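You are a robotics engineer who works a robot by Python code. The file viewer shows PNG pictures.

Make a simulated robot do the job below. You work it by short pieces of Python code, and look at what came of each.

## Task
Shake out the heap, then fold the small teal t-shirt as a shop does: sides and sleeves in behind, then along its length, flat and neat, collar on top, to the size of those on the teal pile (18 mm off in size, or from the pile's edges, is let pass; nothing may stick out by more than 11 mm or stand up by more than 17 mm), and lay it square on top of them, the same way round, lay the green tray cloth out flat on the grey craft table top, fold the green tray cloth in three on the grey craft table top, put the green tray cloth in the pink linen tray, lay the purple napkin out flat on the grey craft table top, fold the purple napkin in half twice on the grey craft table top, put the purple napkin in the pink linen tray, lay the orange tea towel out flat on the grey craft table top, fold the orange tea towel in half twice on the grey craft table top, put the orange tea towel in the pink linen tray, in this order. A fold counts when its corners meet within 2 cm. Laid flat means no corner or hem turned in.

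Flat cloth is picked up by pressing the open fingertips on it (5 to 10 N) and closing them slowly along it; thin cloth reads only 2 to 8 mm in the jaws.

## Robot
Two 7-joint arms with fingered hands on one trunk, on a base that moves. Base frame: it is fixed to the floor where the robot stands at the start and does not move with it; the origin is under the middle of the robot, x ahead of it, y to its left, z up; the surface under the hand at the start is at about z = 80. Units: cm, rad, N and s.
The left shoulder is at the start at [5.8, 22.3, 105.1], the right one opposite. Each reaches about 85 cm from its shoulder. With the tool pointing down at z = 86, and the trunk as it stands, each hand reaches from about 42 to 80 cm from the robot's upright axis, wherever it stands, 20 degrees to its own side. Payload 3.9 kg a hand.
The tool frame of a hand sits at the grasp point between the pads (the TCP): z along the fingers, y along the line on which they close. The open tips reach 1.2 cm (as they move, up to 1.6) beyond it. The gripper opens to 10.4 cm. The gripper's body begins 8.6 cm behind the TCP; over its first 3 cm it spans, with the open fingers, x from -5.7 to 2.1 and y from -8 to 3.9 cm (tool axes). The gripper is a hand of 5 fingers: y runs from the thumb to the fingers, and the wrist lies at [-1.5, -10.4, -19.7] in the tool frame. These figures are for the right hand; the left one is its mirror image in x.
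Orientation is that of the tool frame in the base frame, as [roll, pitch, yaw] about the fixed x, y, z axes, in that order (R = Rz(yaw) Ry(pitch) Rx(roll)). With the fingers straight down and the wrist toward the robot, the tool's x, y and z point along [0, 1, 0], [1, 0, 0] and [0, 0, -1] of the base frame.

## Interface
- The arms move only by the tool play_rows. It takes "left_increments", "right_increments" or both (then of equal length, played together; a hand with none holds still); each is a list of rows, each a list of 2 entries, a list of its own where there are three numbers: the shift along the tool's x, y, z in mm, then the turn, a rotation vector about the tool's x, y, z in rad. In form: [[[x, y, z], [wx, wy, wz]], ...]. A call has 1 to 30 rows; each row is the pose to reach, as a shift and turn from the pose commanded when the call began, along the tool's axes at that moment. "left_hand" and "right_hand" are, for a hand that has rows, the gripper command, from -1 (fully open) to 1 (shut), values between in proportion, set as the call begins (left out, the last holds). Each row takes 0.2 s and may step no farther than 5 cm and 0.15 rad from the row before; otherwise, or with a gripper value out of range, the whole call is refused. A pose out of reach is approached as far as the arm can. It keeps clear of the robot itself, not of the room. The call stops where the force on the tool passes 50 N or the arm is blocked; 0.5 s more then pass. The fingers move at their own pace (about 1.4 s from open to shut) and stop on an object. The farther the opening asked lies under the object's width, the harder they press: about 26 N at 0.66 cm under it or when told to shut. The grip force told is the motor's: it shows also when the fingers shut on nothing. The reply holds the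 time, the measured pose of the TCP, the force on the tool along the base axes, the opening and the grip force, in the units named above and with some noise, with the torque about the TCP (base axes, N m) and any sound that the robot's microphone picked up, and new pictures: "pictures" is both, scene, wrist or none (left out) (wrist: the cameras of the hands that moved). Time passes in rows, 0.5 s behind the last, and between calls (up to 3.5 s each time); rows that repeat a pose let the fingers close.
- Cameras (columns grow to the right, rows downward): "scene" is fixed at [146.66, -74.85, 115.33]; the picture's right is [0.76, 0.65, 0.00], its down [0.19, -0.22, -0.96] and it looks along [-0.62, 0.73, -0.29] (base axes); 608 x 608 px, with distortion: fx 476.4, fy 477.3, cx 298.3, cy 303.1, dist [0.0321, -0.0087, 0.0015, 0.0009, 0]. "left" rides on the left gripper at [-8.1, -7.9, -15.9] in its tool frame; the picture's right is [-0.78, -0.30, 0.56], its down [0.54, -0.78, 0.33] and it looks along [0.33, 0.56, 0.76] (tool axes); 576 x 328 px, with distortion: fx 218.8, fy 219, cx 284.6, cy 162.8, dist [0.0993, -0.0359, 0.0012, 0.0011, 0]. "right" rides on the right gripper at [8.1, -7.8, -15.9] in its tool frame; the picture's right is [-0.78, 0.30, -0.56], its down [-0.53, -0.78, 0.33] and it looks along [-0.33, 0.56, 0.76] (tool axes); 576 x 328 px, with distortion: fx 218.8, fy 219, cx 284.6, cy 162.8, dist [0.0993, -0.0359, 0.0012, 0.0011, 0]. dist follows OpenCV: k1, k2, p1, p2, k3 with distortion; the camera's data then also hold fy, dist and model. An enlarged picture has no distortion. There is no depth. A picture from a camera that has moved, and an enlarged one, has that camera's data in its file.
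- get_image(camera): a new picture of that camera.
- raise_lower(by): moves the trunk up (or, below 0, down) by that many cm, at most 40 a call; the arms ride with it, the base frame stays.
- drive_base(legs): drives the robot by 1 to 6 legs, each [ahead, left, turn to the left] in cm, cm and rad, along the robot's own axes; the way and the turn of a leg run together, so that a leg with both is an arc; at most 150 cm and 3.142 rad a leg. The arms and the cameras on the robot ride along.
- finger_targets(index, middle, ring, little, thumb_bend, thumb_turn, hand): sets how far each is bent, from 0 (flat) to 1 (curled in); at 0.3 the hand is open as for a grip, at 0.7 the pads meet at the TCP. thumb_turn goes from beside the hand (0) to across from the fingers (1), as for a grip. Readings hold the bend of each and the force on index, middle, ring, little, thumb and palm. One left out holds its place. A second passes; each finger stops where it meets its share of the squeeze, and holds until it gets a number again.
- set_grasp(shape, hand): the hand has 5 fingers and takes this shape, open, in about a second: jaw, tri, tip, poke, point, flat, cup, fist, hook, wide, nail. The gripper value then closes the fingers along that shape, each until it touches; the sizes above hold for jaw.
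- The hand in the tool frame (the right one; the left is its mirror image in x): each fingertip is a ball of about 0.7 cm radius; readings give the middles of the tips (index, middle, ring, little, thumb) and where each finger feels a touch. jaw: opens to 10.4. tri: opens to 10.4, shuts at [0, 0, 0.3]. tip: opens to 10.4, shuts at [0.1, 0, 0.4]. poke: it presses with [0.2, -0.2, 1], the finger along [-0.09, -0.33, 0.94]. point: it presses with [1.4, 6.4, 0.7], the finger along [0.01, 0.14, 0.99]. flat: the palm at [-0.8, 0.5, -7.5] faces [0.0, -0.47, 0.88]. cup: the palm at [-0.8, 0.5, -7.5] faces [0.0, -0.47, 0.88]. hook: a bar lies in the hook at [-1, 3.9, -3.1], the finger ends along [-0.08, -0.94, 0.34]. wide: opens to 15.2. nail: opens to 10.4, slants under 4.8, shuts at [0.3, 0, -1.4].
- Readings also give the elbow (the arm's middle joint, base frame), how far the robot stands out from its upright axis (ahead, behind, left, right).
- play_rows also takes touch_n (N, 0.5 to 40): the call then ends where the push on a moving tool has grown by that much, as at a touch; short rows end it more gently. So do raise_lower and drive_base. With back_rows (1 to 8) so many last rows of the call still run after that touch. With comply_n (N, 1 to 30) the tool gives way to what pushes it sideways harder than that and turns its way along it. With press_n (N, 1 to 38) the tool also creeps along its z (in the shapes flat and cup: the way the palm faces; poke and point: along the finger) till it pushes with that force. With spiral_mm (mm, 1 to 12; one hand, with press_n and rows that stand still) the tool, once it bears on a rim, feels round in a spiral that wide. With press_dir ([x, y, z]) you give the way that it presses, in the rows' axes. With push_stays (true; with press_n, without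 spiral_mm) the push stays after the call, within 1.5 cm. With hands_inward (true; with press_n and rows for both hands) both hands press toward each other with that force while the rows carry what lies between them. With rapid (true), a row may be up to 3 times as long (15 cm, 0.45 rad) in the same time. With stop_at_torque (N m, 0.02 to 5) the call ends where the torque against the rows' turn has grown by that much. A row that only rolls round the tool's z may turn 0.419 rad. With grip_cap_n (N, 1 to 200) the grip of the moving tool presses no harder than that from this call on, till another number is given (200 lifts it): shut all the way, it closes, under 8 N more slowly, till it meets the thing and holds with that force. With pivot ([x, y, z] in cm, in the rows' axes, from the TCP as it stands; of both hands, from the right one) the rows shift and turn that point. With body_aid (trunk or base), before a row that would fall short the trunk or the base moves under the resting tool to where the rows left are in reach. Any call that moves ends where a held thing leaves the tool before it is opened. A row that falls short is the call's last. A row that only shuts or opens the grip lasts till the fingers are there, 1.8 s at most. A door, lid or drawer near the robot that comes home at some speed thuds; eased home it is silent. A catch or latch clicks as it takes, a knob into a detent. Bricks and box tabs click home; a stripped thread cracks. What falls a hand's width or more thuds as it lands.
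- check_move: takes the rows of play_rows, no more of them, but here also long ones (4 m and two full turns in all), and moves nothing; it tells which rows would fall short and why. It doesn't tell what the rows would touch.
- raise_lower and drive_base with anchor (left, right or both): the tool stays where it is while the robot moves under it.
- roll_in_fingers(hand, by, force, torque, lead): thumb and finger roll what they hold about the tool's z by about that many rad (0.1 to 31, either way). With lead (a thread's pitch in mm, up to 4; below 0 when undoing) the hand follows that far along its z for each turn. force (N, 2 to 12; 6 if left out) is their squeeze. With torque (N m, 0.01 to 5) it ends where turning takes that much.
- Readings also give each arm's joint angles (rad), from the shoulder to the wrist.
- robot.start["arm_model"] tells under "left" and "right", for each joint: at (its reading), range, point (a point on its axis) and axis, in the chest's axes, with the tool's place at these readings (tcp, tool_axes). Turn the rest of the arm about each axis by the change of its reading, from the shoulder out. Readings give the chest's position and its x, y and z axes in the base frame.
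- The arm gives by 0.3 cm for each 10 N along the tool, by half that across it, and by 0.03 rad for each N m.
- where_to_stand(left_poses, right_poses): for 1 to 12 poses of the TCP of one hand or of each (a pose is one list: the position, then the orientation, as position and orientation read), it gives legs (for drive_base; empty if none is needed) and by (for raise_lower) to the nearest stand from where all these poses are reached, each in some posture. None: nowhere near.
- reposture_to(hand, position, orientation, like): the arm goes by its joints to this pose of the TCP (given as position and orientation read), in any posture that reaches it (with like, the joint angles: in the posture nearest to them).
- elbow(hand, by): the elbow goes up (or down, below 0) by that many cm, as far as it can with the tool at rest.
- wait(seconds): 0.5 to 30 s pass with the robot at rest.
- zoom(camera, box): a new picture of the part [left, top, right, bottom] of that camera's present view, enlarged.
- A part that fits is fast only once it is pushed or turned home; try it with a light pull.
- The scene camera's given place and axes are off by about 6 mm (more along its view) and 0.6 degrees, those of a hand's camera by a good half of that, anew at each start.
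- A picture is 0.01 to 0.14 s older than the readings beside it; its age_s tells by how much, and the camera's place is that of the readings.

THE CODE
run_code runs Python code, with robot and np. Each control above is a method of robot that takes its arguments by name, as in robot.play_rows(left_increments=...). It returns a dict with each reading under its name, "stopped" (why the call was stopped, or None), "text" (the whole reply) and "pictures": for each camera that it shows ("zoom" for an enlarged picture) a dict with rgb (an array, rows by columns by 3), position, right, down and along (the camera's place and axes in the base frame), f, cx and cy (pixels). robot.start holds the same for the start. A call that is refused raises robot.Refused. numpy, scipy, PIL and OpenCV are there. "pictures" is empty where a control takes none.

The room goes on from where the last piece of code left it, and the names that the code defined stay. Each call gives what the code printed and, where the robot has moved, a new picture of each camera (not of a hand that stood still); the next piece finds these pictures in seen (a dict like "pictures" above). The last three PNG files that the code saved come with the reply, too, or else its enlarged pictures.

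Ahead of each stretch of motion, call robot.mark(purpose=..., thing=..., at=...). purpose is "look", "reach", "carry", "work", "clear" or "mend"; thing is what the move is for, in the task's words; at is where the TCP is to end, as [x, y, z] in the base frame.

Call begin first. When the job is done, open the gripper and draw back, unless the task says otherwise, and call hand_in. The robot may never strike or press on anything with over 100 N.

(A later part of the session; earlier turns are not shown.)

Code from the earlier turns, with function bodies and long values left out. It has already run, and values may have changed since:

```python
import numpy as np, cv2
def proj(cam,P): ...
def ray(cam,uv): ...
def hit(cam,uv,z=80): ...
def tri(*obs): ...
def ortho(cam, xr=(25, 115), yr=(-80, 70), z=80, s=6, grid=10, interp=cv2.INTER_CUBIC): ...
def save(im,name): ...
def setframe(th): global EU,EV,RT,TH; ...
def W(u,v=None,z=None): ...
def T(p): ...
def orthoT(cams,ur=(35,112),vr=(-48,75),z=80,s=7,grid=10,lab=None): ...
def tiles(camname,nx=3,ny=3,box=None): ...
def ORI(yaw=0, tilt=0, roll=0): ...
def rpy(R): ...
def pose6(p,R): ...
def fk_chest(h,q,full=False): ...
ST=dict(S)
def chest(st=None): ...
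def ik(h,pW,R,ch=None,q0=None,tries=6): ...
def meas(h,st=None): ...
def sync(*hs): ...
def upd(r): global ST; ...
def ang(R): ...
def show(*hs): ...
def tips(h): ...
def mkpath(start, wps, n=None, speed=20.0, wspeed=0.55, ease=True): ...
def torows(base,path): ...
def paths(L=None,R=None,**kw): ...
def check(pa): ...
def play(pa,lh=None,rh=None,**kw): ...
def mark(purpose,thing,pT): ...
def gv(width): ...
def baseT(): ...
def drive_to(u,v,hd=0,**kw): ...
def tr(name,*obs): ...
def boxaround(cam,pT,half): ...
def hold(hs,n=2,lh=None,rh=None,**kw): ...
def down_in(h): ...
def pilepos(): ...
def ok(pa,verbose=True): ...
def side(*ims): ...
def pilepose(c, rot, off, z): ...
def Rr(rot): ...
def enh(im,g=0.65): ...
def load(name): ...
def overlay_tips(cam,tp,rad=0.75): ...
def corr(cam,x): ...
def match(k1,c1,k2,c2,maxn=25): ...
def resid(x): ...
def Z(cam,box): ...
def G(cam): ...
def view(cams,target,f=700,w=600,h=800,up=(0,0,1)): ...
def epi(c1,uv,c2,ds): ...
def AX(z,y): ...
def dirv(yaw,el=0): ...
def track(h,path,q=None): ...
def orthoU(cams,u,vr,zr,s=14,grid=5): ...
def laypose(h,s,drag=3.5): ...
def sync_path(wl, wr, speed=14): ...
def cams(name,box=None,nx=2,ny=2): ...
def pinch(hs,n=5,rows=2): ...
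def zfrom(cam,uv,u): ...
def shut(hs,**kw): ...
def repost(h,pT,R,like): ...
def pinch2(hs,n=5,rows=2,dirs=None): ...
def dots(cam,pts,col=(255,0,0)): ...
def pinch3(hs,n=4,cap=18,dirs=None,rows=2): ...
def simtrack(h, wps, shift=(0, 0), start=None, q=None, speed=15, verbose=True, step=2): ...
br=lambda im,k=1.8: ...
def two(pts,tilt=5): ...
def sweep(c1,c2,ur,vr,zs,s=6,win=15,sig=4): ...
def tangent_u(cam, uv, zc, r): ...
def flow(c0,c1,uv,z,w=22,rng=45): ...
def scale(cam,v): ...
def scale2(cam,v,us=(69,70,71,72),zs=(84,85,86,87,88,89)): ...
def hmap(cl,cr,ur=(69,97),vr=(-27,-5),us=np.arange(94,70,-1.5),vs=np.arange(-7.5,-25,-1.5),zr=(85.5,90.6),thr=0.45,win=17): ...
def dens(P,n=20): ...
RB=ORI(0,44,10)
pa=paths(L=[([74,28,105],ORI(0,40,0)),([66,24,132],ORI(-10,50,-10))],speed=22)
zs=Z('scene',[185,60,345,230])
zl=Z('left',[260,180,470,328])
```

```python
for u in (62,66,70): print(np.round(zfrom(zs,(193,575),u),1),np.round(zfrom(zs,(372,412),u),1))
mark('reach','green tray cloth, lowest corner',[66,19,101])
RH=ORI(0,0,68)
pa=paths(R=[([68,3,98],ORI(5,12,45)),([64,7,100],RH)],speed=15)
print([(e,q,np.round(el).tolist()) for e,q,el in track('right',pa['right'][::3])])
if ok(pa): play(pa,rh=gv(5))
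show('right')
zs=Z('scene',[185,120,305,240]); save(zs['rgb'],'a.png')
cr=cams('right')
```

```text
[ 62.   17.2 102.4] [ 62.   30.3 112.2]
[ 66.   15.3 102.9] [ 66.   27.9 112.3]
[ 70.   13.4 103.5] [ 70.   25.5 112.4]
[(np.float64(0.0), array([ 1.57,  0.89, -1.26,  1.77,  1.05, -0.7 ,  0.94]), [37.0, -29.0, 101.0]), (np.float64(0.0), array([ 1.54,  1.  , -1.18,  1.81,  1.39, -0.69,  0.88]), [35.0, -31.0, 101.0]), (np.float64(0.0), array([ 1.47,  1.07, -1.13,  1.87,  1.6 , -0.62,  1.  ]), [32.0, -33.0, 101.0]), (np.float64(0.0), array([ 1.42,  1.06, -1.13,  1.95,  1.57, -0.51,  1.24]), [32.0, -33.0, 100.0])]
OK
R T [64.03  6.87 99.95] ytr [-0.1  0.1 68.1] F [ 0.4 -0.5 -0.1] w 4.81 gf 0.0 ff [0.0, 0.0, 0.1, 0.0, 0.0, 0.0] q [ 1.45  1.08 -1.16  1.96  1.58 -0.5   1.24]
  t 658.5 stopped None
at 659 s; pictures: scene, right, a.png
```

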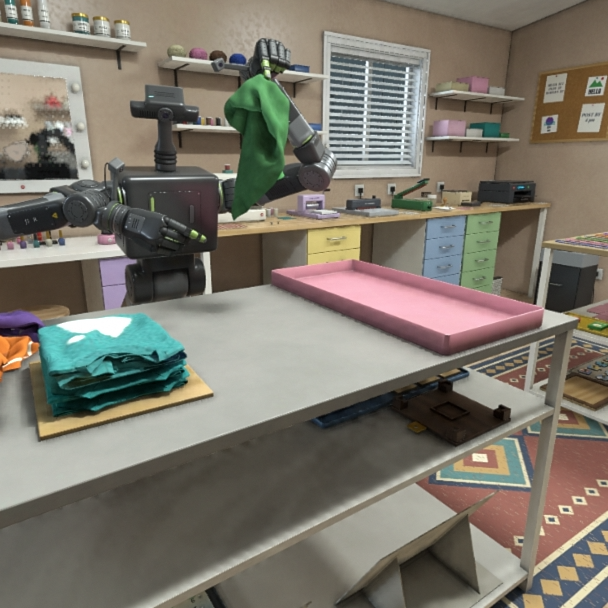

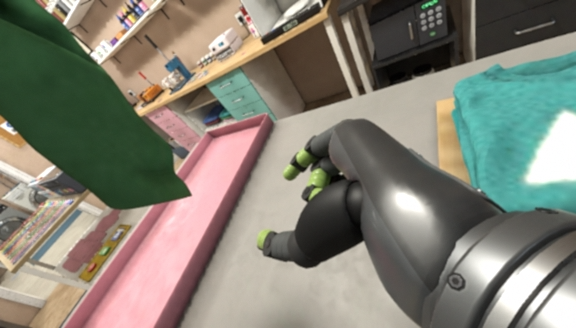

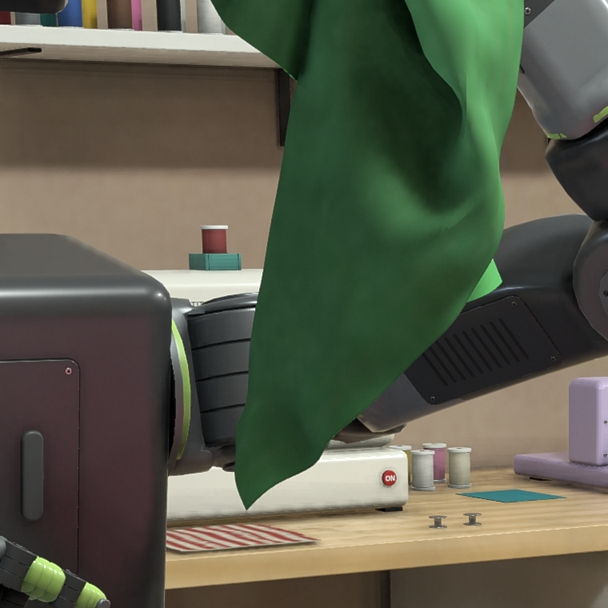

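```python
def curve3(c1,P1,c2,P2,thr=0.25):
    D2=dens(np.array(P2,float))
    for q in P1:
        es=[(tri((c1,tuple(q)),(c2,tuple(a)))) for a in D2]; e=np.array([x[1][0] for x in es])
        idx=[i for i in range(len(e)) if (i==0 or e[i]<=e[i-1]) and (i==len(e)-1 or e[i]<e[i+1]) and e[i]<thr]
        print(q,[np.round(T(es[i][0]),1).tolist() for i in idx])
R0_=cr[0]
pD=tr('D',(zs,(247,510)),(R0_,(191,194)))
print('edge a vs upper'); curve3(zs,[(235,470),(245,400),(262,280),(280,170)],R0_,[(191,194),(175,172),(172,150),(140,118),(110,80),(80,42),(50,0)])
print('edge a vs lower'); curve3(zs,[(235,470),(245,400),(262,280),(280,170)],R0_,[(191,194),(150,204),(115,209),(70,175),(30,145),(0,115)])
print('edge b vs upper'); curve3(zs,[(275,483),(315,462),(350,420),(410,365),(465,305)],R0_,[(191,194),(175,172),(172,150),(140,118),(110,80),(80,42),(50,0)])
print('edge b vs lower'); curve3(zs,[(275,483),(315,462),(350,420),(410,365),(465,305)],R0_,[(191,194),(150,204),(115,209),(70,175),(30,145),(0,115)])
save(br(Z('right',[0,60,230,230])['rgb'],2.5),'a.png')
```

```text
D [ 63.51  16.38 102.69] [0.1 0.1]
edge a vs upper
(235, 470) [[63.7, 15.7, 104.4]]
(245, 400) [[65.6, 15.5, 107.5]]
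(262, 280) [[66.7, 15.9, 112.5]]
(280, 170) [[68.2, 16.1, 116.9]]
edge a vs lower
(235, 470) [[62.1, 16.5, 104.2]]
(245, 400) [[59.6, 18.2, 107.1]]
(262, 280) [[60.6, 18.8, 112.3]]
(280, 170) []
edge b vs upper
(275, 483) [[64.3, 17.3, 103.8]]
(315, 462) [[65.4, 18.7, 104.7]]
(350, 420) [[67.4, 19.5, 106.6]]
(410, 365) [[68.9, 21.7, 109.0]]
(465, 305) [[70.4, 23.5, 111.4]]
edge b vs lower
(275, 483) [[62.4, 18.3, 103.6]]
(315, 462) [[61.5, 20.7, 104.3]]
(350, 420) [[60.4, 23.1, 106.0]]
(410, 365) [[61.4, 25.8, 108.5]]
(465, 305) [[62.3, 28.2, 111.1]]
at 659 s; pictures: a.png
```

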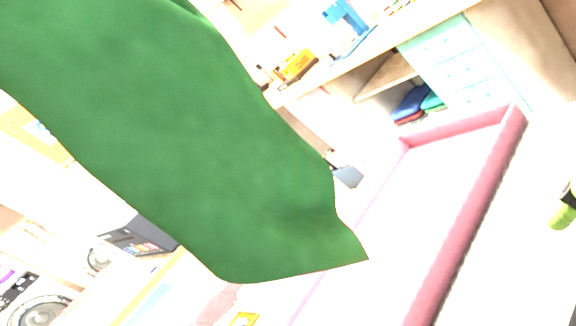

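```python
pa=paths(L=[([69,20,129],ORI(-45,50,-10)),([70.5,18.5,127.5],ORI(-82,48,-10))],speed=10,wspeed=0.45)
print([(e,np.round(el).tolist()) for e,q,el in track('left',pa['left'][::3])])
if ok(pa): play(pa)
upd(robot.wait(seconds=1.0))
show()
zs=Z('scene',[200,80,340,260]); save(zs['rgb'],'a.png')
zr=Z('right',[0,40,330,300]); save(br(zr['rgb'],1.5),'b.png')
```

```text
[(np.float64(0.0), [45.0, 52.0, 113.0]), (np.float64(0.0), [45.0, 52.0, 110.0]), (np.float64(0.0), [46.0, 51.0, 108.0]), (np.float64(0.0), [47.0, 48.0, 107.0]), (np.float64(0.0), [47.0, 45.0, 110.0]), (np.float64(0.0), [46.0, 41.0, 115.0])]
OK
L T [ 70.31  18.62 127.63] ytr [-82.   48.   -9.9] F [-0.6 -0.2  0. ] w 0.0 gf 17.7 ff [0.1, 0.0, 0.0, 0.0, 0.0, 0.0] q [ 2.11  0.05 -0.37  0.22  1.88 -1.58 -0.89]
R T [64.04  6.82 99.93] ytr [ 0.1  0.1 68. ] F [ 0.1 -0.4 -1. ] w 4.81 gf 0.1 ff [0.1, 0.1, 0.1, 0.0, 0.1, 0.1] q [ 1.45  1.08 -1.16  1.96  1.58 -0.5   1.24]
  t 663.6 stopped None
at 664 s; pictures: scene, left, a.png, b.png
```

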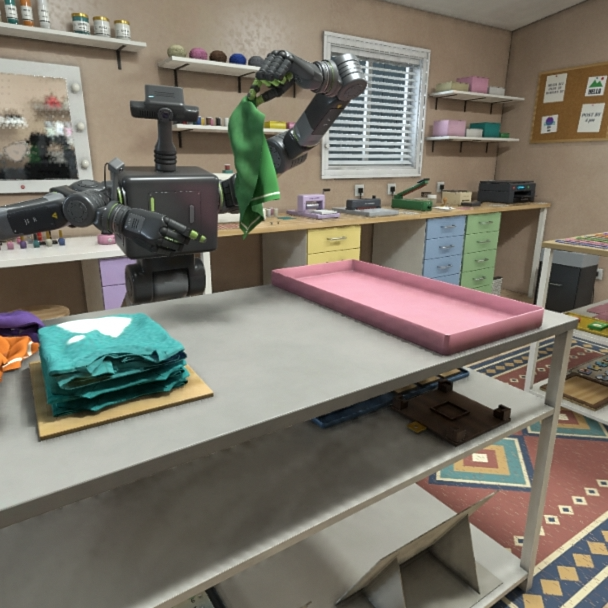

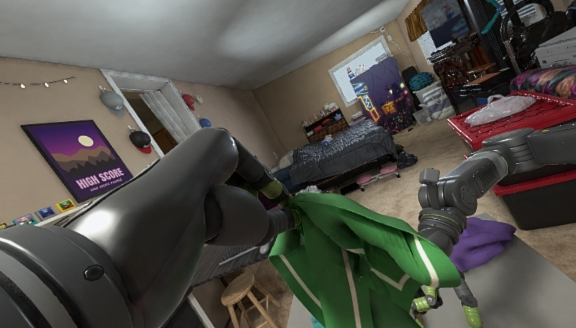

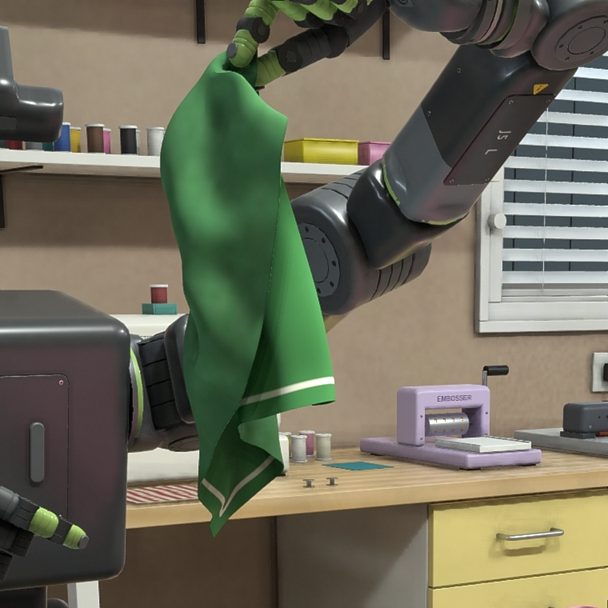

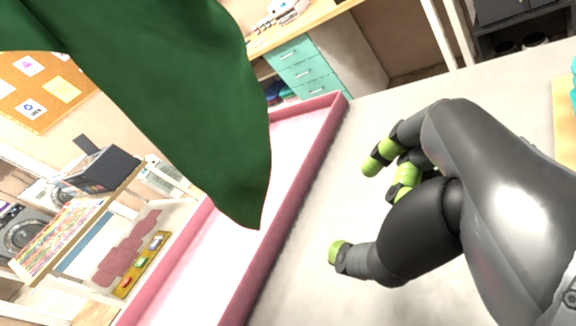

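```python
pD=tr('D',(zs,(214,536)),(zr,(259,229)))
curve3(zs,[(212,510),(200,490),(198,470)],zr,[(259,229),(268,190),(271,140),(262,90),(245,45)])
curve3(zs,[(235,512),(260,490),(283,470)],zr,[(259,229),(235,222),(210,195),(170,160),(120,115),(70,55)])
```

```text
D [62.65 19.04 98.28] [0. 0.]
(212, 510) [[65.7, 17.4, 100.5]]
(200, 490) [[66.5, 16.2, 102.0]]
(198, 470) [[67.8, 15.5, 103.4]]
(235, 512) [[62.5, 20.7, 99.8]]
(260, 490) [[63.4, 22.2, 101.3]]
(283, 470) [[64.1, 23.6, 102.6]]
at 664 s; pictures: none, as the robot has not moved
```

```python
RH=ORI(18,0,76)
pa=paths(R=[([64.3,14,97.5],RH),([63.6,18.9,100.1],RH)],speed=8)
if ok(pa): play(pa)
save(Z('scene',[200,170,300,270])['rgb'],'a.png')
shut(['right'],grip_cap_n=18)
save(Z('scene',[200,170,300,270])['rgb'],'b.png')
```

```text
OK
R T [63.67 18.78 99.96] ytr [17.9 -0.1 76.2] F [-1.   0.4  0.6] w 0.02 gf 17.9 ff [0.0, 0.1, 0.0, 0.0, 0.0, 0.0] q [ 1.37  0.72 -1.09  1.73  1.94 -0.55  0.82]
  t 669.6 stopped None
at 670 s; pictures: scene, right, a.png, b.png
```

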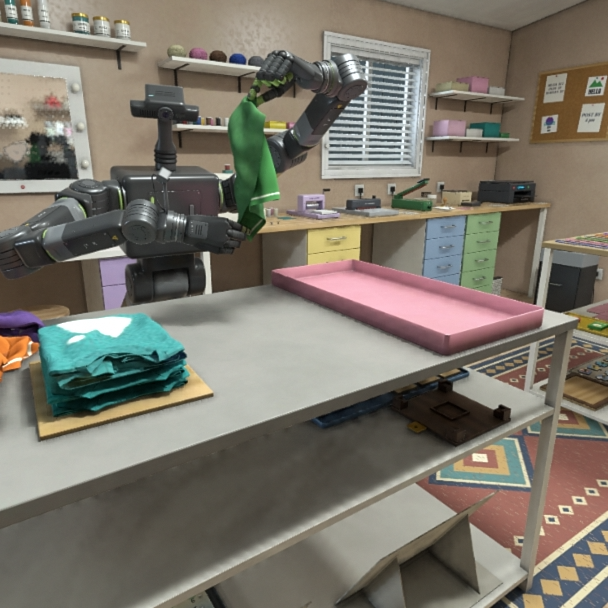

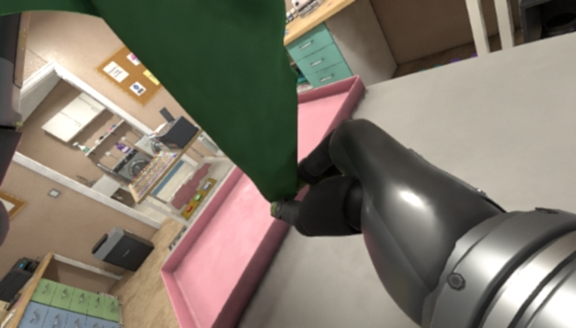

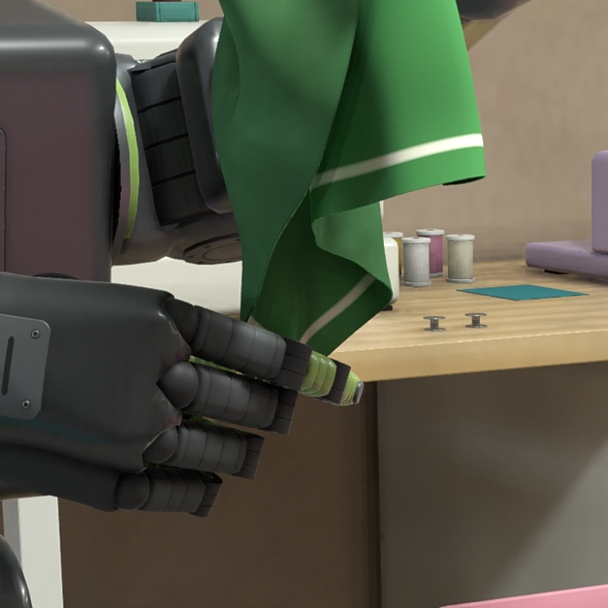

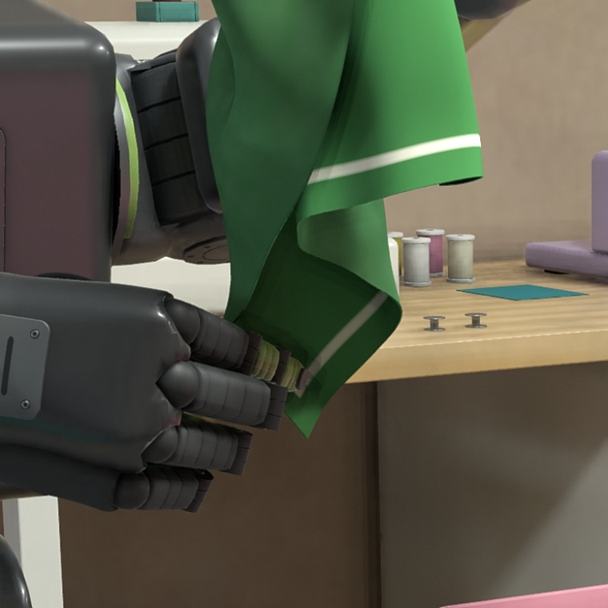

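```python
mark('work','green tray cloth, lay it out flat',[64,8,124])
RRu=ORI(0,10,62)
pa=sync_path([([70,28,122],ORI(-60,30,-25)),([68,32,113],ORI(-35,15,-45))],[([63.5,11,108],ORI(10,5,70)),([64,9,123],RRu)],speed=14)
for h in pa: print(h,[(e,np.round(el).tolist()) for e,q,el in track(h,pa[h][::3])])
if ok(pa): play(pa)
show()
pa=paths(L=[([67,36,112],ORI(-20,8,-55)),([64,38,107],ORI(0,0,-68))],speed=10)
hold(['left'],1,lh=gv(5))
if ok(pa): play(pa)
upd(robot.wait(seconds=1.5))
show()
zs=Z('scene',[140,90,360,310]); save(zs['rgb'],'a.png')
```

```text
left [(np.float64(0.0), [46.0, 42.0, 117.0]), (np.float64(0.0), [46.0, 47.0, 113.0]), (np.float64(0.0), [46.0, 52.0, 108.0]), (np.float64(0.0), [44.0, 55.0, 103.0])]
right [(np.float64(0.0), [39.0, -26.0, 97.0]), (np.float64(0.0), [37.0, -30.0, 100.0]), (np.float64(0.0), [37.0, -30.0, 105.0]), (np.float64(0.0), [37.0, -29.0, 109.0])]
OK
L T [ 67.72  32.08 113.07] ytr [-35.3  14.9 -44.7] F [ 0.4 -0.1  0.4] w 0.0 gf 17.9 ff [0.1, 0.0, 0.0, 0.0, 0.0, 0.1] q [ 1.59  0.55 -0.5   1.19  1.79 -1.51  0.21]
R T [ 63.99   9.05 122.94] ytr [-0.   9.7 62.1] F [0.6 0.6 0.2] w 0.02 gf 17.9 ff [0.1, 0.0, 0.1, 0.0, 0.1, 0.0] q [ 1.98  0.86 -1.09  1.72  1.66 -0.91  1.31]
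  t 673.4 stopped None
OK
L T [ 63.89  38.06 107.26] ytr [  0.1  -0.  -68. ] F [ 1.1 -0.5  1. ] w 5.06 gf 0.0 ff [0.1, 0.0, 0.1, 0.0, 0.0, 0.0] q [ 1.08  0.97 -0.34  1.8   1.72 -1.06  0.99]
R T [ 63.9    9.04 123.08] ytr [-0.   9.7 62.1] F [-0.9  0.1  0.2] w 0.02 gf 17.5 ff [0.0, 0.0, 0.0, 0.0, 0.0, 0.1] q [ 1.98  0.86 -1.08  1.72  1.66 -0.91  1.31]
  t 679.2 stopped None
at 679 s; pictures: scene, right, left, a.png
```

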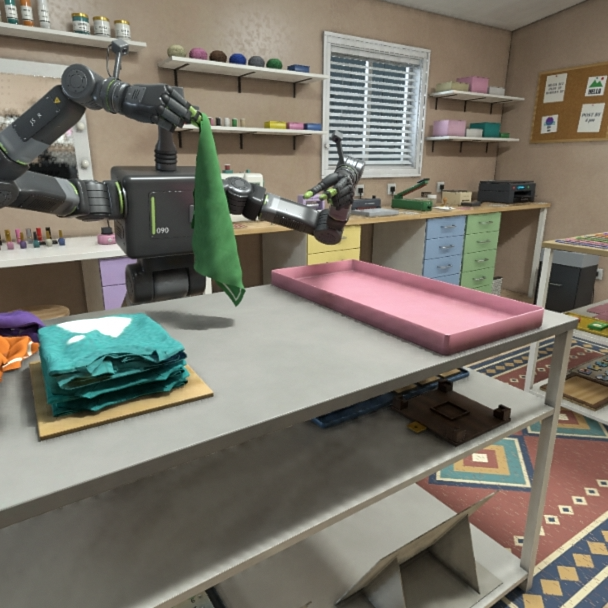

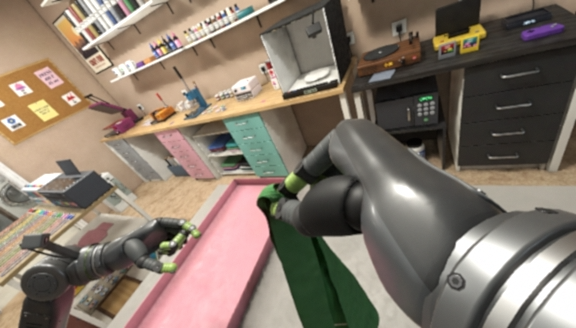

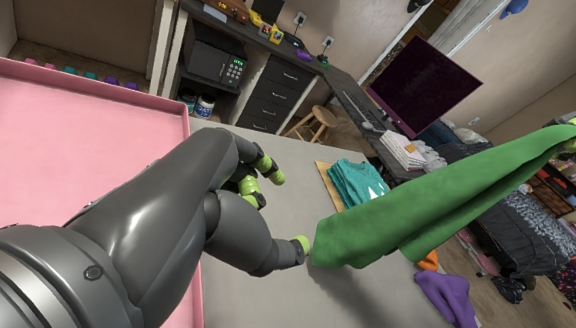

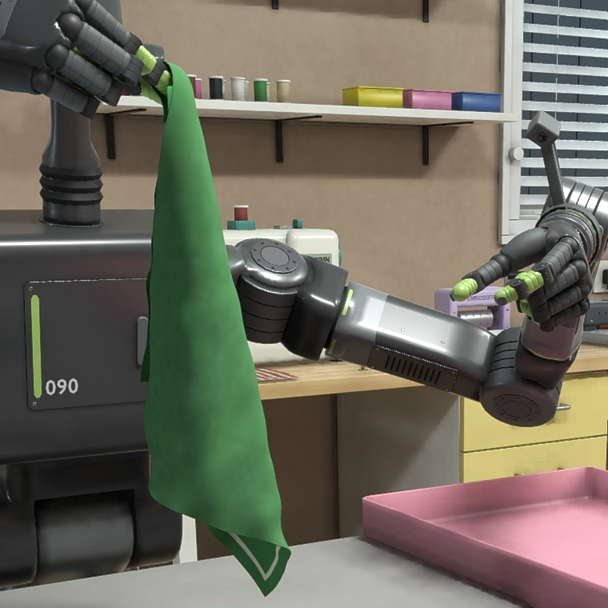

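```python
upd(robot.wait(seconds=1.5))
zs=Z('scene',[150,190,270,320]); zl=Z('left',[290,140,500,300]); zr=Z('right',[240,190,420,328])
save(zs['rgb'],'a.png'); save(np.vstack([br(zl['rgb'],1.3),br(zr['rgb'],2)]),'b.png')
zs_b=Z('scene',[150,190,270,320]); print(np.abs(zs_b['rgb'].astype(float)-zs['rgb']).mean())
```

```text
0.8466192722760849
at 682 s; pictures: scene, a.png, b.png
```

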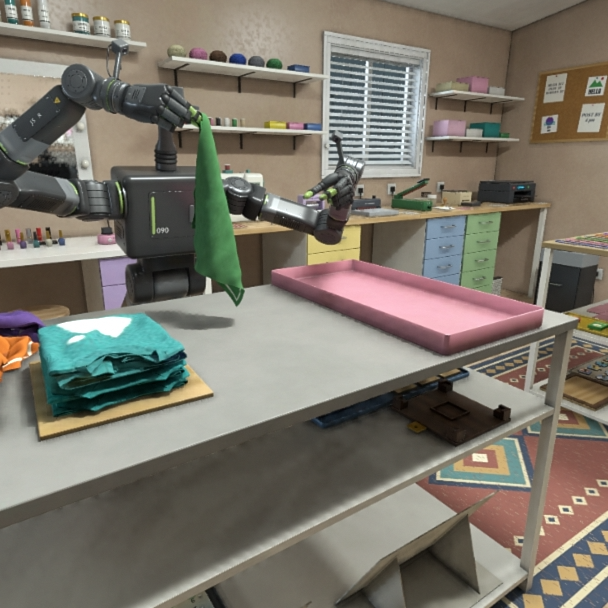

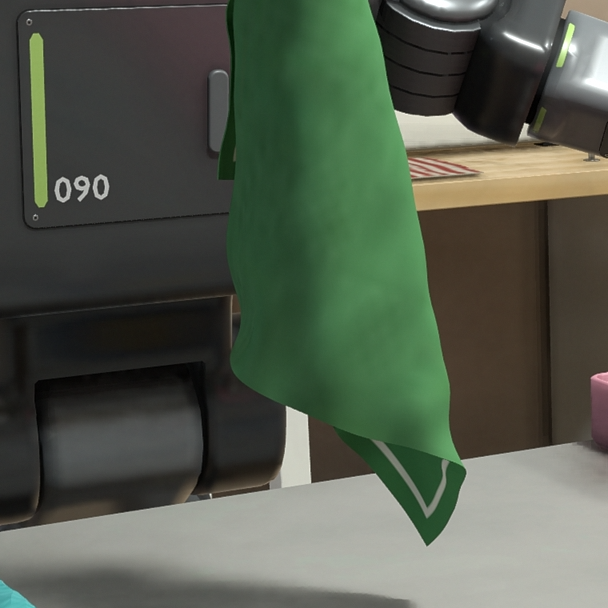

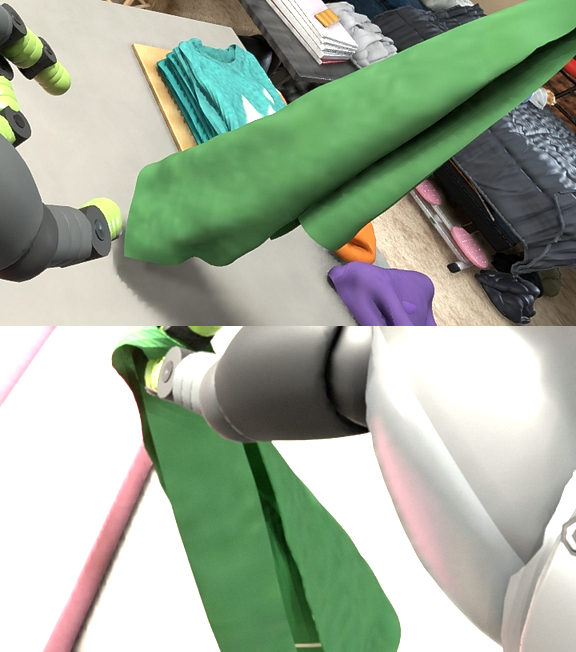

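```python
for u in (58,61,64): print(np.round(zfrom(zs,(218,180),u),1),np.round(zfrom(zs,(232,368),u+6),1))
RRt=ORI(-68,8,62); RLt=ORI(-68,0,68)
pa=sync_path([([58,32,104],ORI(-25,0,-20)),([54,22,101],ORI(-55,0,35)),([54,13,100],RLt)],[([66,9,123],ORI(-23,10,62)),([68,8,123],ORI(-46,10,62)),([69,7,123],RRt)],speed=14)
for h in pa: print(h,[(e,q.tolist(),np.round(el).tolist()) for e,q,el in track(h,pa[h][::5]+[pa[h][-1]])])
print(len(pa['left'])); ok(pa)
```

```text
[ 58.    8.5 100.8] [64.   6.4 93. ]
[ 61.    7.4 101.2] [67.   5.3 93.7]
[ 64.    6.3 101.7] [70.   4.2 94.3]
left [(np.float64(0.0), [1.11, 0.96, -0.37, 1.79, 1.72, -1.1, 0.95], [32.0, 66.0, 95.0]), (np.float64(0.0), [1.33, 0.91, -0.51, 1.82, 1.64, -1.37, 0.8], [35.0, 65.0, 98.0]), (np.float64(0.0), [1.56, 0.76, -0.71, 1.91, 1.49, -1.62, 0.66], [40.0, 62.0, 102.0]), (np.float64(0.0), [1.69, 0.62, -0.91, 2.14, 1.24, -1.71, 0.53], [43.0, 57.0, 104.0]), (np.float64(0.0), [1.81, 0.4, -1.18, 2.25, 0.94, -1.77, 0.41], [46.0, 51.0, 108.0]), (np.float64(0.0), [1.89, 0.19, -1.48, 2.28, 0.55, -1.79, 0.37], [48.0, 44.0, 110.0]), (np.float64(0.0), [1.9, 0.15, -1.53, 2.27, 0.49, -1.79, 0.36], [48.0, 43.0, 110.0])]
right [(np.float64(0.0), [1.99, 0.86, -1.1, 1.73, 1.61, -0.9, 1.35], [37.0, -28.0, 111.0]), (np.float64(0.0), [2.04, 0.85, -1.14, 1.81, 1.35, -0.97, 1.66], [37.0, -28.0, 112.0]), (np.float64(0.0), [2.09, 0.79, -1.19, 1.87, 1.1, -1.14, 1.95], [38.0, -27.0, 114.0]), (np.float64(0.0), [2.14, 0.71, -1.24, 1.89, 0.94, -1.34, 2.15], [39.0, -25.0, 115.0]), (np.float64(0.0), [2.19, 0.61, -1.31, 1.86, 0.83, -1.56, 2.32], [40.0, -22.0, 117.0]), (np.float64(0.0), [2.24, 0.47, -1.37, 1.76, 0.78, -1.81, 2.47], [42.0, -18.0, 119.0]), (np.float64(0.0), [2.25, 0.45, -1.39, 1.74, 0.77, -1.84, 2.49], [42.0, -17.0, 120.0])]
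27
OK
at 682 s; pictures: scene
```

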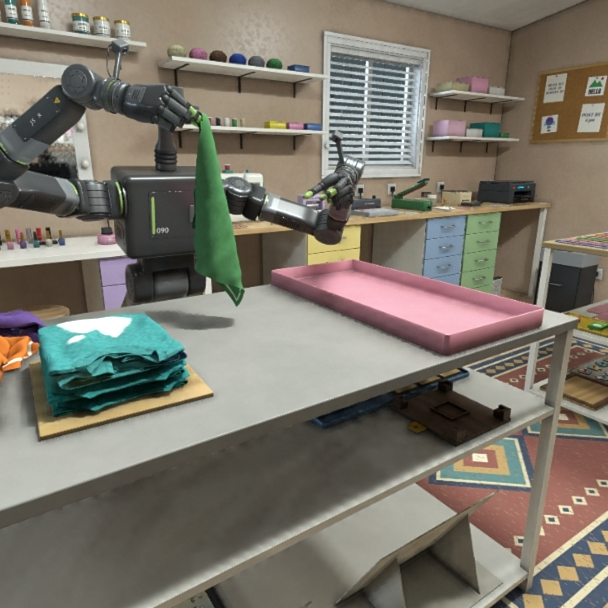

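```python
show()
sc=G('scene'); save(sc['rgb'],'a.png'); save(G('left')['rgb'],'b.png'); save(G('right')['rgb'],'c.png')
print({h:[np.round(T(pa[h][-1][0]),1),np.round(ang(pa[h][-1][1]),1)] for h in pa})
```

```text
L T [ 63.89  38.06 107.26] ytr [  0.1  -0.  -68. ] F [-0.5 -0.4 -0.5] w 5.06 gf 0.1 ff [0.0, 0.0, 0.1, 0.0, 0.0, 0.0] q [ 1.08  0.97 -0.34  1.8   1.72 -1.06  0.99]
R T [ 63.9    9.04 123.08] ytr [-0.   9.7 62.1] F [-0.3 -0.3  0.3] w 0.02 gf 17.7 ff [0.0, 0.0, 0.1, 0.0, 0.0, 0.0] q [ 1.98  0.86 -1.08  1.72  1.66 -0.91  1.31]
  t 681.6 stopped None
{'left': [array([ 54.,  13., 100.]), array([-68.,  -0.,  68.])], 'right': [array([ 69.,   7., 123.]), array([-68.,   8.,  62.])]}
at 682 s; pictures: a.png, b.png, c.png
```

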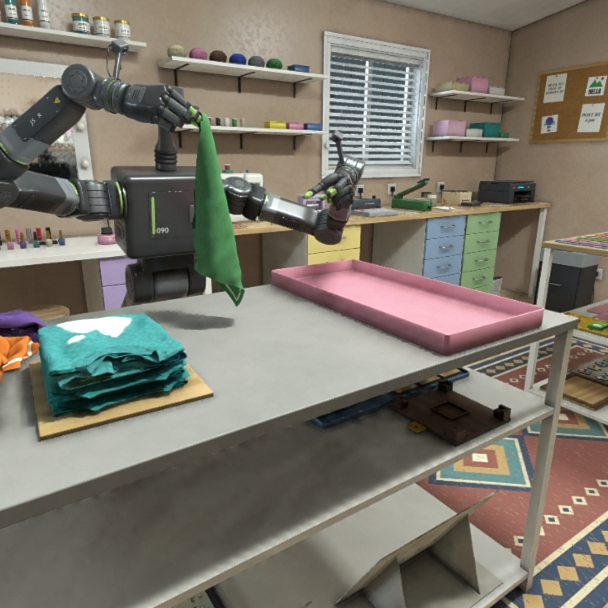

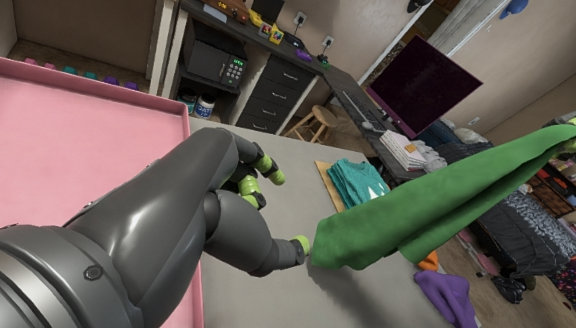

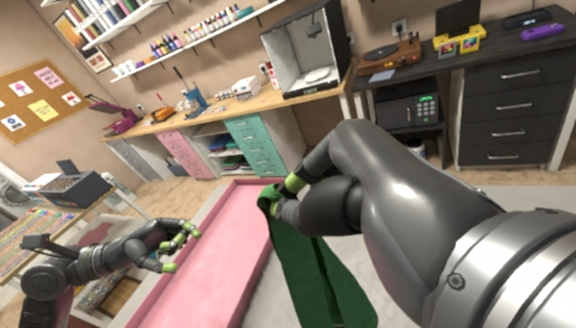

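```python
ok(pa)
mark('reach','green tray cloth',[54,13,100])
r=play(pa); show()
robot.wait(seconds=1.0)
sc=cams('scene',[130,80,330,330],1,1); cl=G('left'); cr=G('right')
save(sc[-1]['rgb'],'a.png'); save(cl['rgb'],'b.png'); save(cr['rgb'],'c.png')
```

```text
OK
L T [ 53.77  13.09 100.11] ytr [-67.8   0.1  68.2] F [ 0.3  0.5 -1. ] w 5.06 gf 0.1 ff [0.0, 0.1, 0.1, 0.0, 0.0, 0.0] q [ 1.94  0.15 -1.55  2.28  0.51 -1.79  0.4 ]
R T [ 69.09   6.96 122.93] ytr [-67.7   8.1  62. ] F [0.8 0.2 0.4] w 0.02 gf 18.0 ff [0.0, 0.0, 0.0, 0.0, 0.0, 0.0] q [ 2.28  0.46 -1.43  1.75  0.8  -1.82  2.52]
  t 688.0 stopped None
at 690 s; pictures: scene, right, left, a.png, b.png, c.png
```

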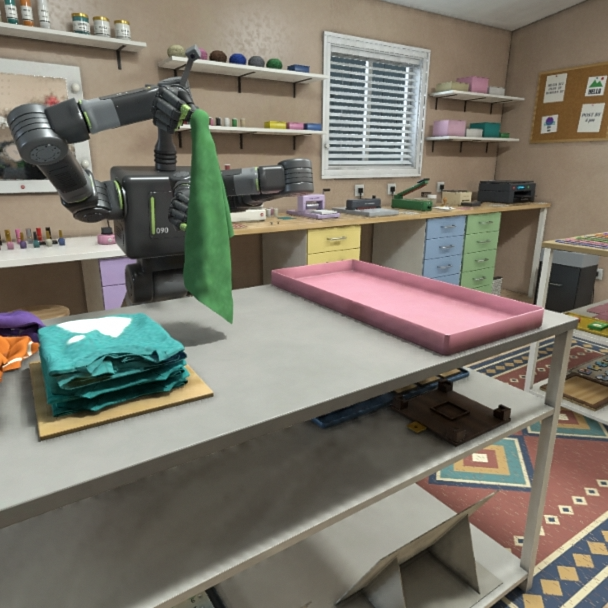

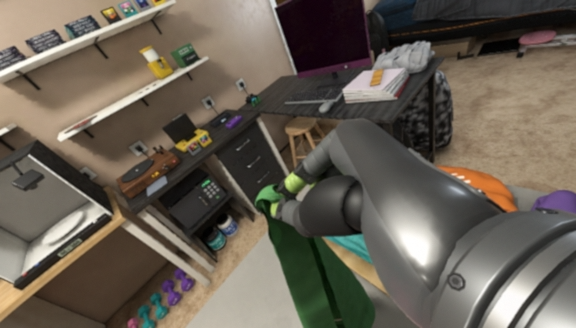

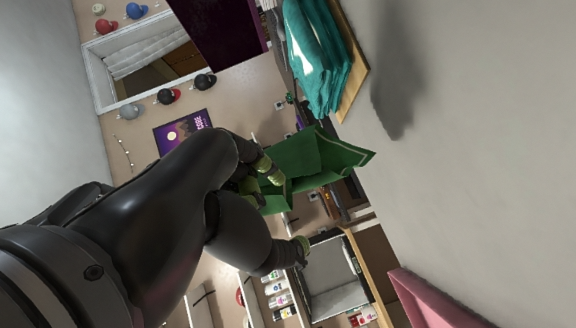

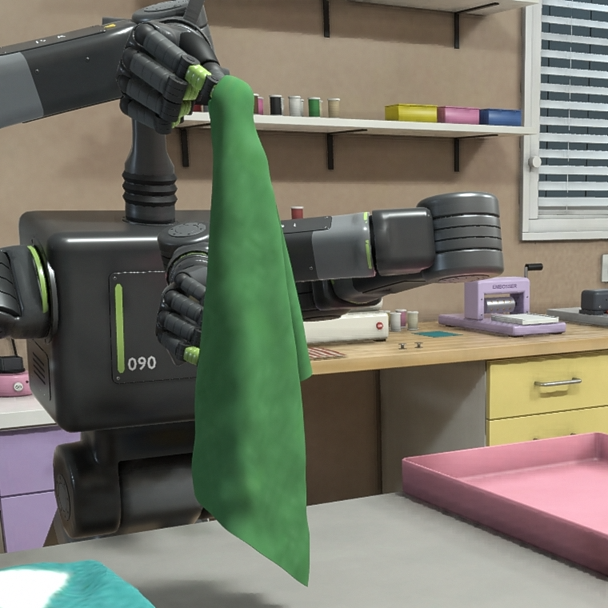

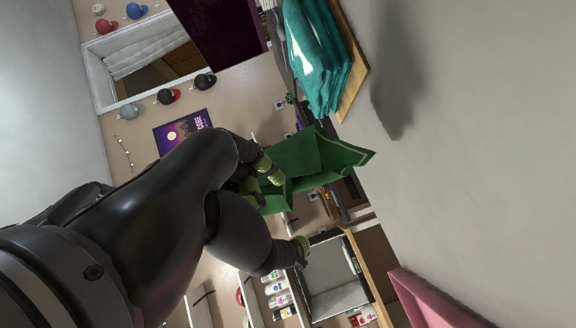

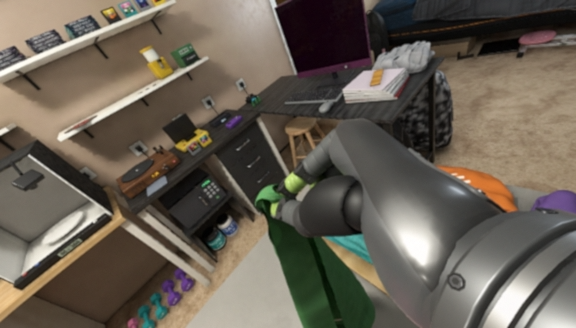

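```python
zl=Z('left',[230,100,390,250]); zr=Z('right',[230,170,400,328]); 
vl=view([G('left'),zl],[68,8,98],f=750,w=600,h=800)
save(br(vl['rgb'],1.8),'a.png'); save(br(zl['rgb'],2),'b.png'); save(br(zr['rgb'],2.2),'c.png')
print(T(np.array(zl['position'])),T(np.array(zr['position'])))
```

```text
[34.24 13.25 98.2 ] [ 55.77  11.83 136.33]
at 694 s; pictures: a.png, b.png, c.png
```

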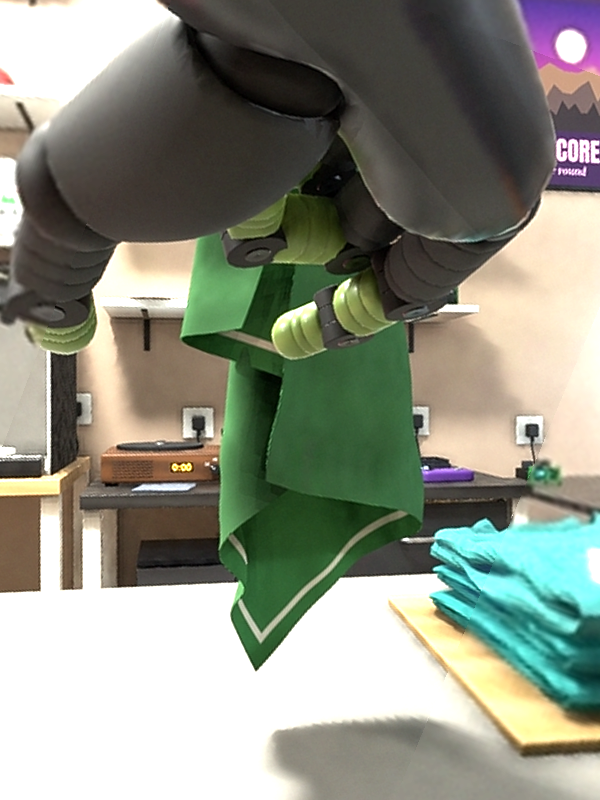

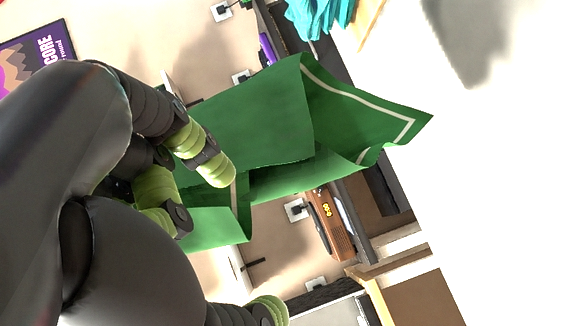

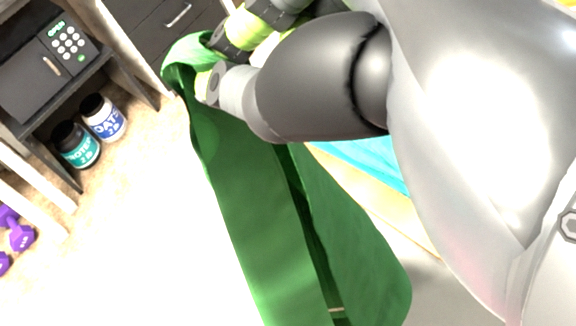

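```python
vl2=view([G('left'),Z('left',[255,165,315,225])],[66,10,101],f=2000,w=700,h=700)
save(br(vl2['rgb'],1.8),'a.png')
zr2=Z('right',[270,240,390,328]); save(br(zr2['rgb'],2.5),'b.png')
zs=Z('scene',[190,190,270,270]); save(zs['rgb'],'c.png')
tr('bottom',(vl,(256,670)),(sc[-1],(309,587)))
tr('fold?',(vl,(181,339)),(sc[-1],(311,377)))
tr('rfold',(vl,(422,525)),(sc[-1],(194,497)))
for e in epi(vl,(240,330),zr,np.arange(26,38,1.0)): print(e)
for e in epi(vl,(265,482),zr,np.arange(26,38,2.0)): print(e)
```

```text
bottom [75.64  9.39 83.04] [0.12 0.12]
fold? [ 69.48  13.3  100.53] [0.31 0.31]
rfold [71.89  1.02 91.45] [0.06 0.06]
([60.1, 11.3, 100.5], [447.0, 487.0])
([61.1, 11.2, 100.5], [428.0, 466.0])
([62.1, 11.2, 100.6], [410.0, 447.0])
([63.0, 11.1, 100.7], [393.0, 428.0])
([64.0, 11.0, 100.8], [378.0, 410.0])
([65.0, 11.0, 100.9], [363.0, 394.0])
([66.0, 10.9, 101.0], [348.0, 378.0])
([67.0, 10.8, 101.1], [335.0, 363.0])
([68.0, 10.7, 101.2], [322.0, 348.0])
([69.0, 10.7, 101.2], [309.0, 335.0])
([70.0, 10.6, 101.3], [298.0, 321.0])
([71.0, 10.5, 101.4], [286.0, 309.0])
([59.9, 10.5, 95.2], [467.0, 486.0])
([61.9, 10.3, 95.0], [435.0, 451.0])
([63.9, 10.0, 94.8], [407.0, 419.0])
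([65.8, 9.8, 94.5], [381.0, 390.0])
([67.8, 9.6, 94.3], [358.0, 365.0])
([69.8, 9.4, 94.1], [338.0, 341.0])
at 698 s; pictures: a.png, b.png, c.png
```

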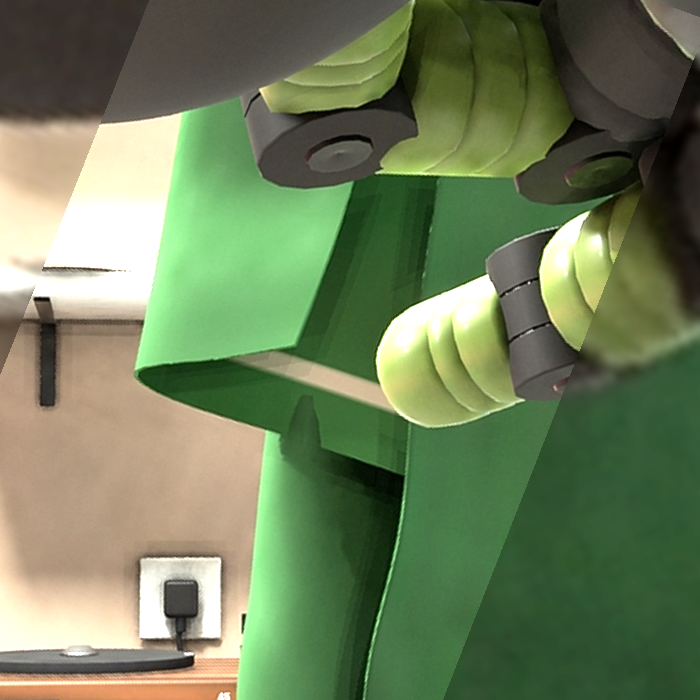

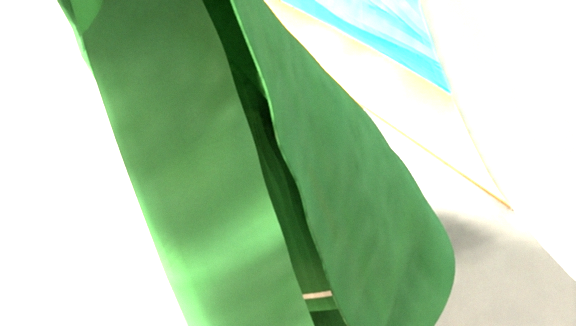

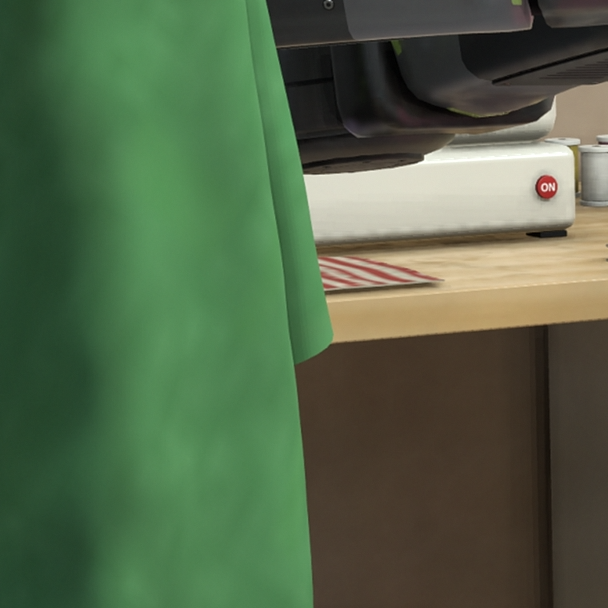

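```python
print('short edge'); curve3(vl2,[(352,180),(325,265),(297,345)],zr2,[(203,0),(240,110),(265,190),(303,300),(312,326),(335,400),(360,480),(385,560)],thr=0.4)
print('long edge'); curve3(vl2,[(436,180),(425,280),(407,440),(398,530),(380,610)],zr2,[(232,0),(270,105),(277,135),(300,190),(333,292),(347,326),(380,410),(410,490)],thr=0.4)
print(tips('left')); print(ST['left_fingertips'])
print(robot.start['arm_model']['left'].keys() if isinstance(robot.start['arm_model']['left'],dict) else type(robot.start['arm_model']['left']))
try:
    for j in robot.start['arm_model']['left']['joints']: print(j['range'])
except Exception as e: print(e, robot.start['arm_model']['left'])
```

```text
short edge
(352, 180) [[66.6, 9.9, 103.9]]
(325, 265) [[66.3, 10.4, 102.4]]
(297, 345) [[65.9, 10.9, 101.1]]
long edge
(436, 180) [[66.9, 8.5, 103.9]]
(425, 280) [[66.9, 8.7, 102.3]]
(407, 440) [[66.9, 9.0, 99.6]]
(398, 530) [[66.9, 9.1, 98.1]]
(380, 610) [[66.5, 9.5, 96.8]]
[[ 55.35  10.23  99.97]
 [ 49.81  11.92 102.6 ]
 [ 49.67  12.08 104.41]
 [ 49.38  12.18 105.75]
 [ 52.78  16.21 100.01]]
[[0.01, 3.25, 0.41], [0.79, -0.41, -4.73], [2.45, -0.61, -5.47], [3.61, -0.81, -6.18], [0.01, -3.26, 0.28]]
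dict_keys(['at', 'range', 'point', 'axis', 'slides', 'tcp', 'tool_axes'])
'joints' {'at': [1.80188, 0.56426, -0.77021, 1.64375, 1.06901, -2.01271, 0.76568], 'range': [[-1.15192, 2.96706], [-0.40143, 2.56563], [-2.56563, 2.56563], [0.03491, 2.51327], [-2.86234, 2.86234], [-2.00713, 2.00713], [-3.00197, 3.00197]], 'point': [[3.76, 15.38, 0.03], [3.76, 22.33, 0.03], [11.84, 27.59, 1.95], [31.09, 38.67, 8.0], [34.07, 33.6, 15.93], [36.86, 20.73, 31.73], [40.87, 20.73, 27.96]], 'axis': [[0.0, -1.0, 0.0002], [-0.2312, 0.0002, 0.9729], [-0.8221, -0.5348, -0.1953], [0.5344, -0.6067, -0.5885], [-0.1358, 0.6256, -0.7682], [-0.4743, -0.7218, -0.504], [-0.7282, -0.0001, 0.6854]], 'slides': [False, False, False, False, False, False, False], 'tcp': [50.49, 19.23, 14.06], 'tool_axes': [[-0.001, 1.0, -0.0009], [0.9856, 0.0011, 0.1691], [0.1691, -0.0007, -0.9856]]}
at 698 s; pictures: none, as the robot has not moved
```

```python
A_=np.array([np.cos(np.radians(22)),np.sin(np.radians(22)),0]); L_=np.array([np.cos(np.radians(-68)),np.sin(np.radians(-68)),0])
P=lambda a,l,z: A_*a+L_*l+np.array([0,0,z])
mark('reach','green tray cloth',P(66.8,13.5,102.7))
pa=paths(L=[(P(59.5,12.6,102.2),RLt),(P(63.0,13.5,102.7),RLt)],speed=12)
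if ok(pa):
    r=play(pa,lh=gv(4.0)); show()
    print(tips('left')@np.array([A_,L_,[0,0,1]]).T)
    vl2=view([G('left'),Z('left',[235,130,345,240])],[66,10,102],f=1400,w=700,h=700); save(br(vl2['rgb'],1.8),'a.png')
    zr2=Z('right',[270,210,430,328]); save(br(zr2['rgb'],2.0),'b.png')
```

```text
OK
L T [ 63.38  11.01 102.59] ytr [-67.8  -0.   68.2] F [0.2 0.5 0.1] w 4.14 gf 0.0 ff [0.0, 0.1, 0.0, 0.0, 0.1, 0.0] q [ 1.93  0.19 -1.54  1.97  0.5  -1.49  0.22]
R T [ 69.09   6.96 122.94] ytr [-67.7   8.1  62. ] F [ 0.3 -0.7 -0.1] w 0.02 gf 17.9 ff [0.0, 0.0, 0.1, 0.1, 0.1, 0.1] q [ 2.28  0.46 -1.43  1.76  0.8  -1.82  2.52]
  t 700.1 stopped None
[[ 63.29  16.21 102.4 ]
 [ 58.86  13.17 105.2 ]
 [ 58.72  12.94 106.89]
 [ 58.49  12.74 108.23]
 [ 63.14  10.82 102.52]]
at 701 s; pictures: scene, left, a.png, b.png
```

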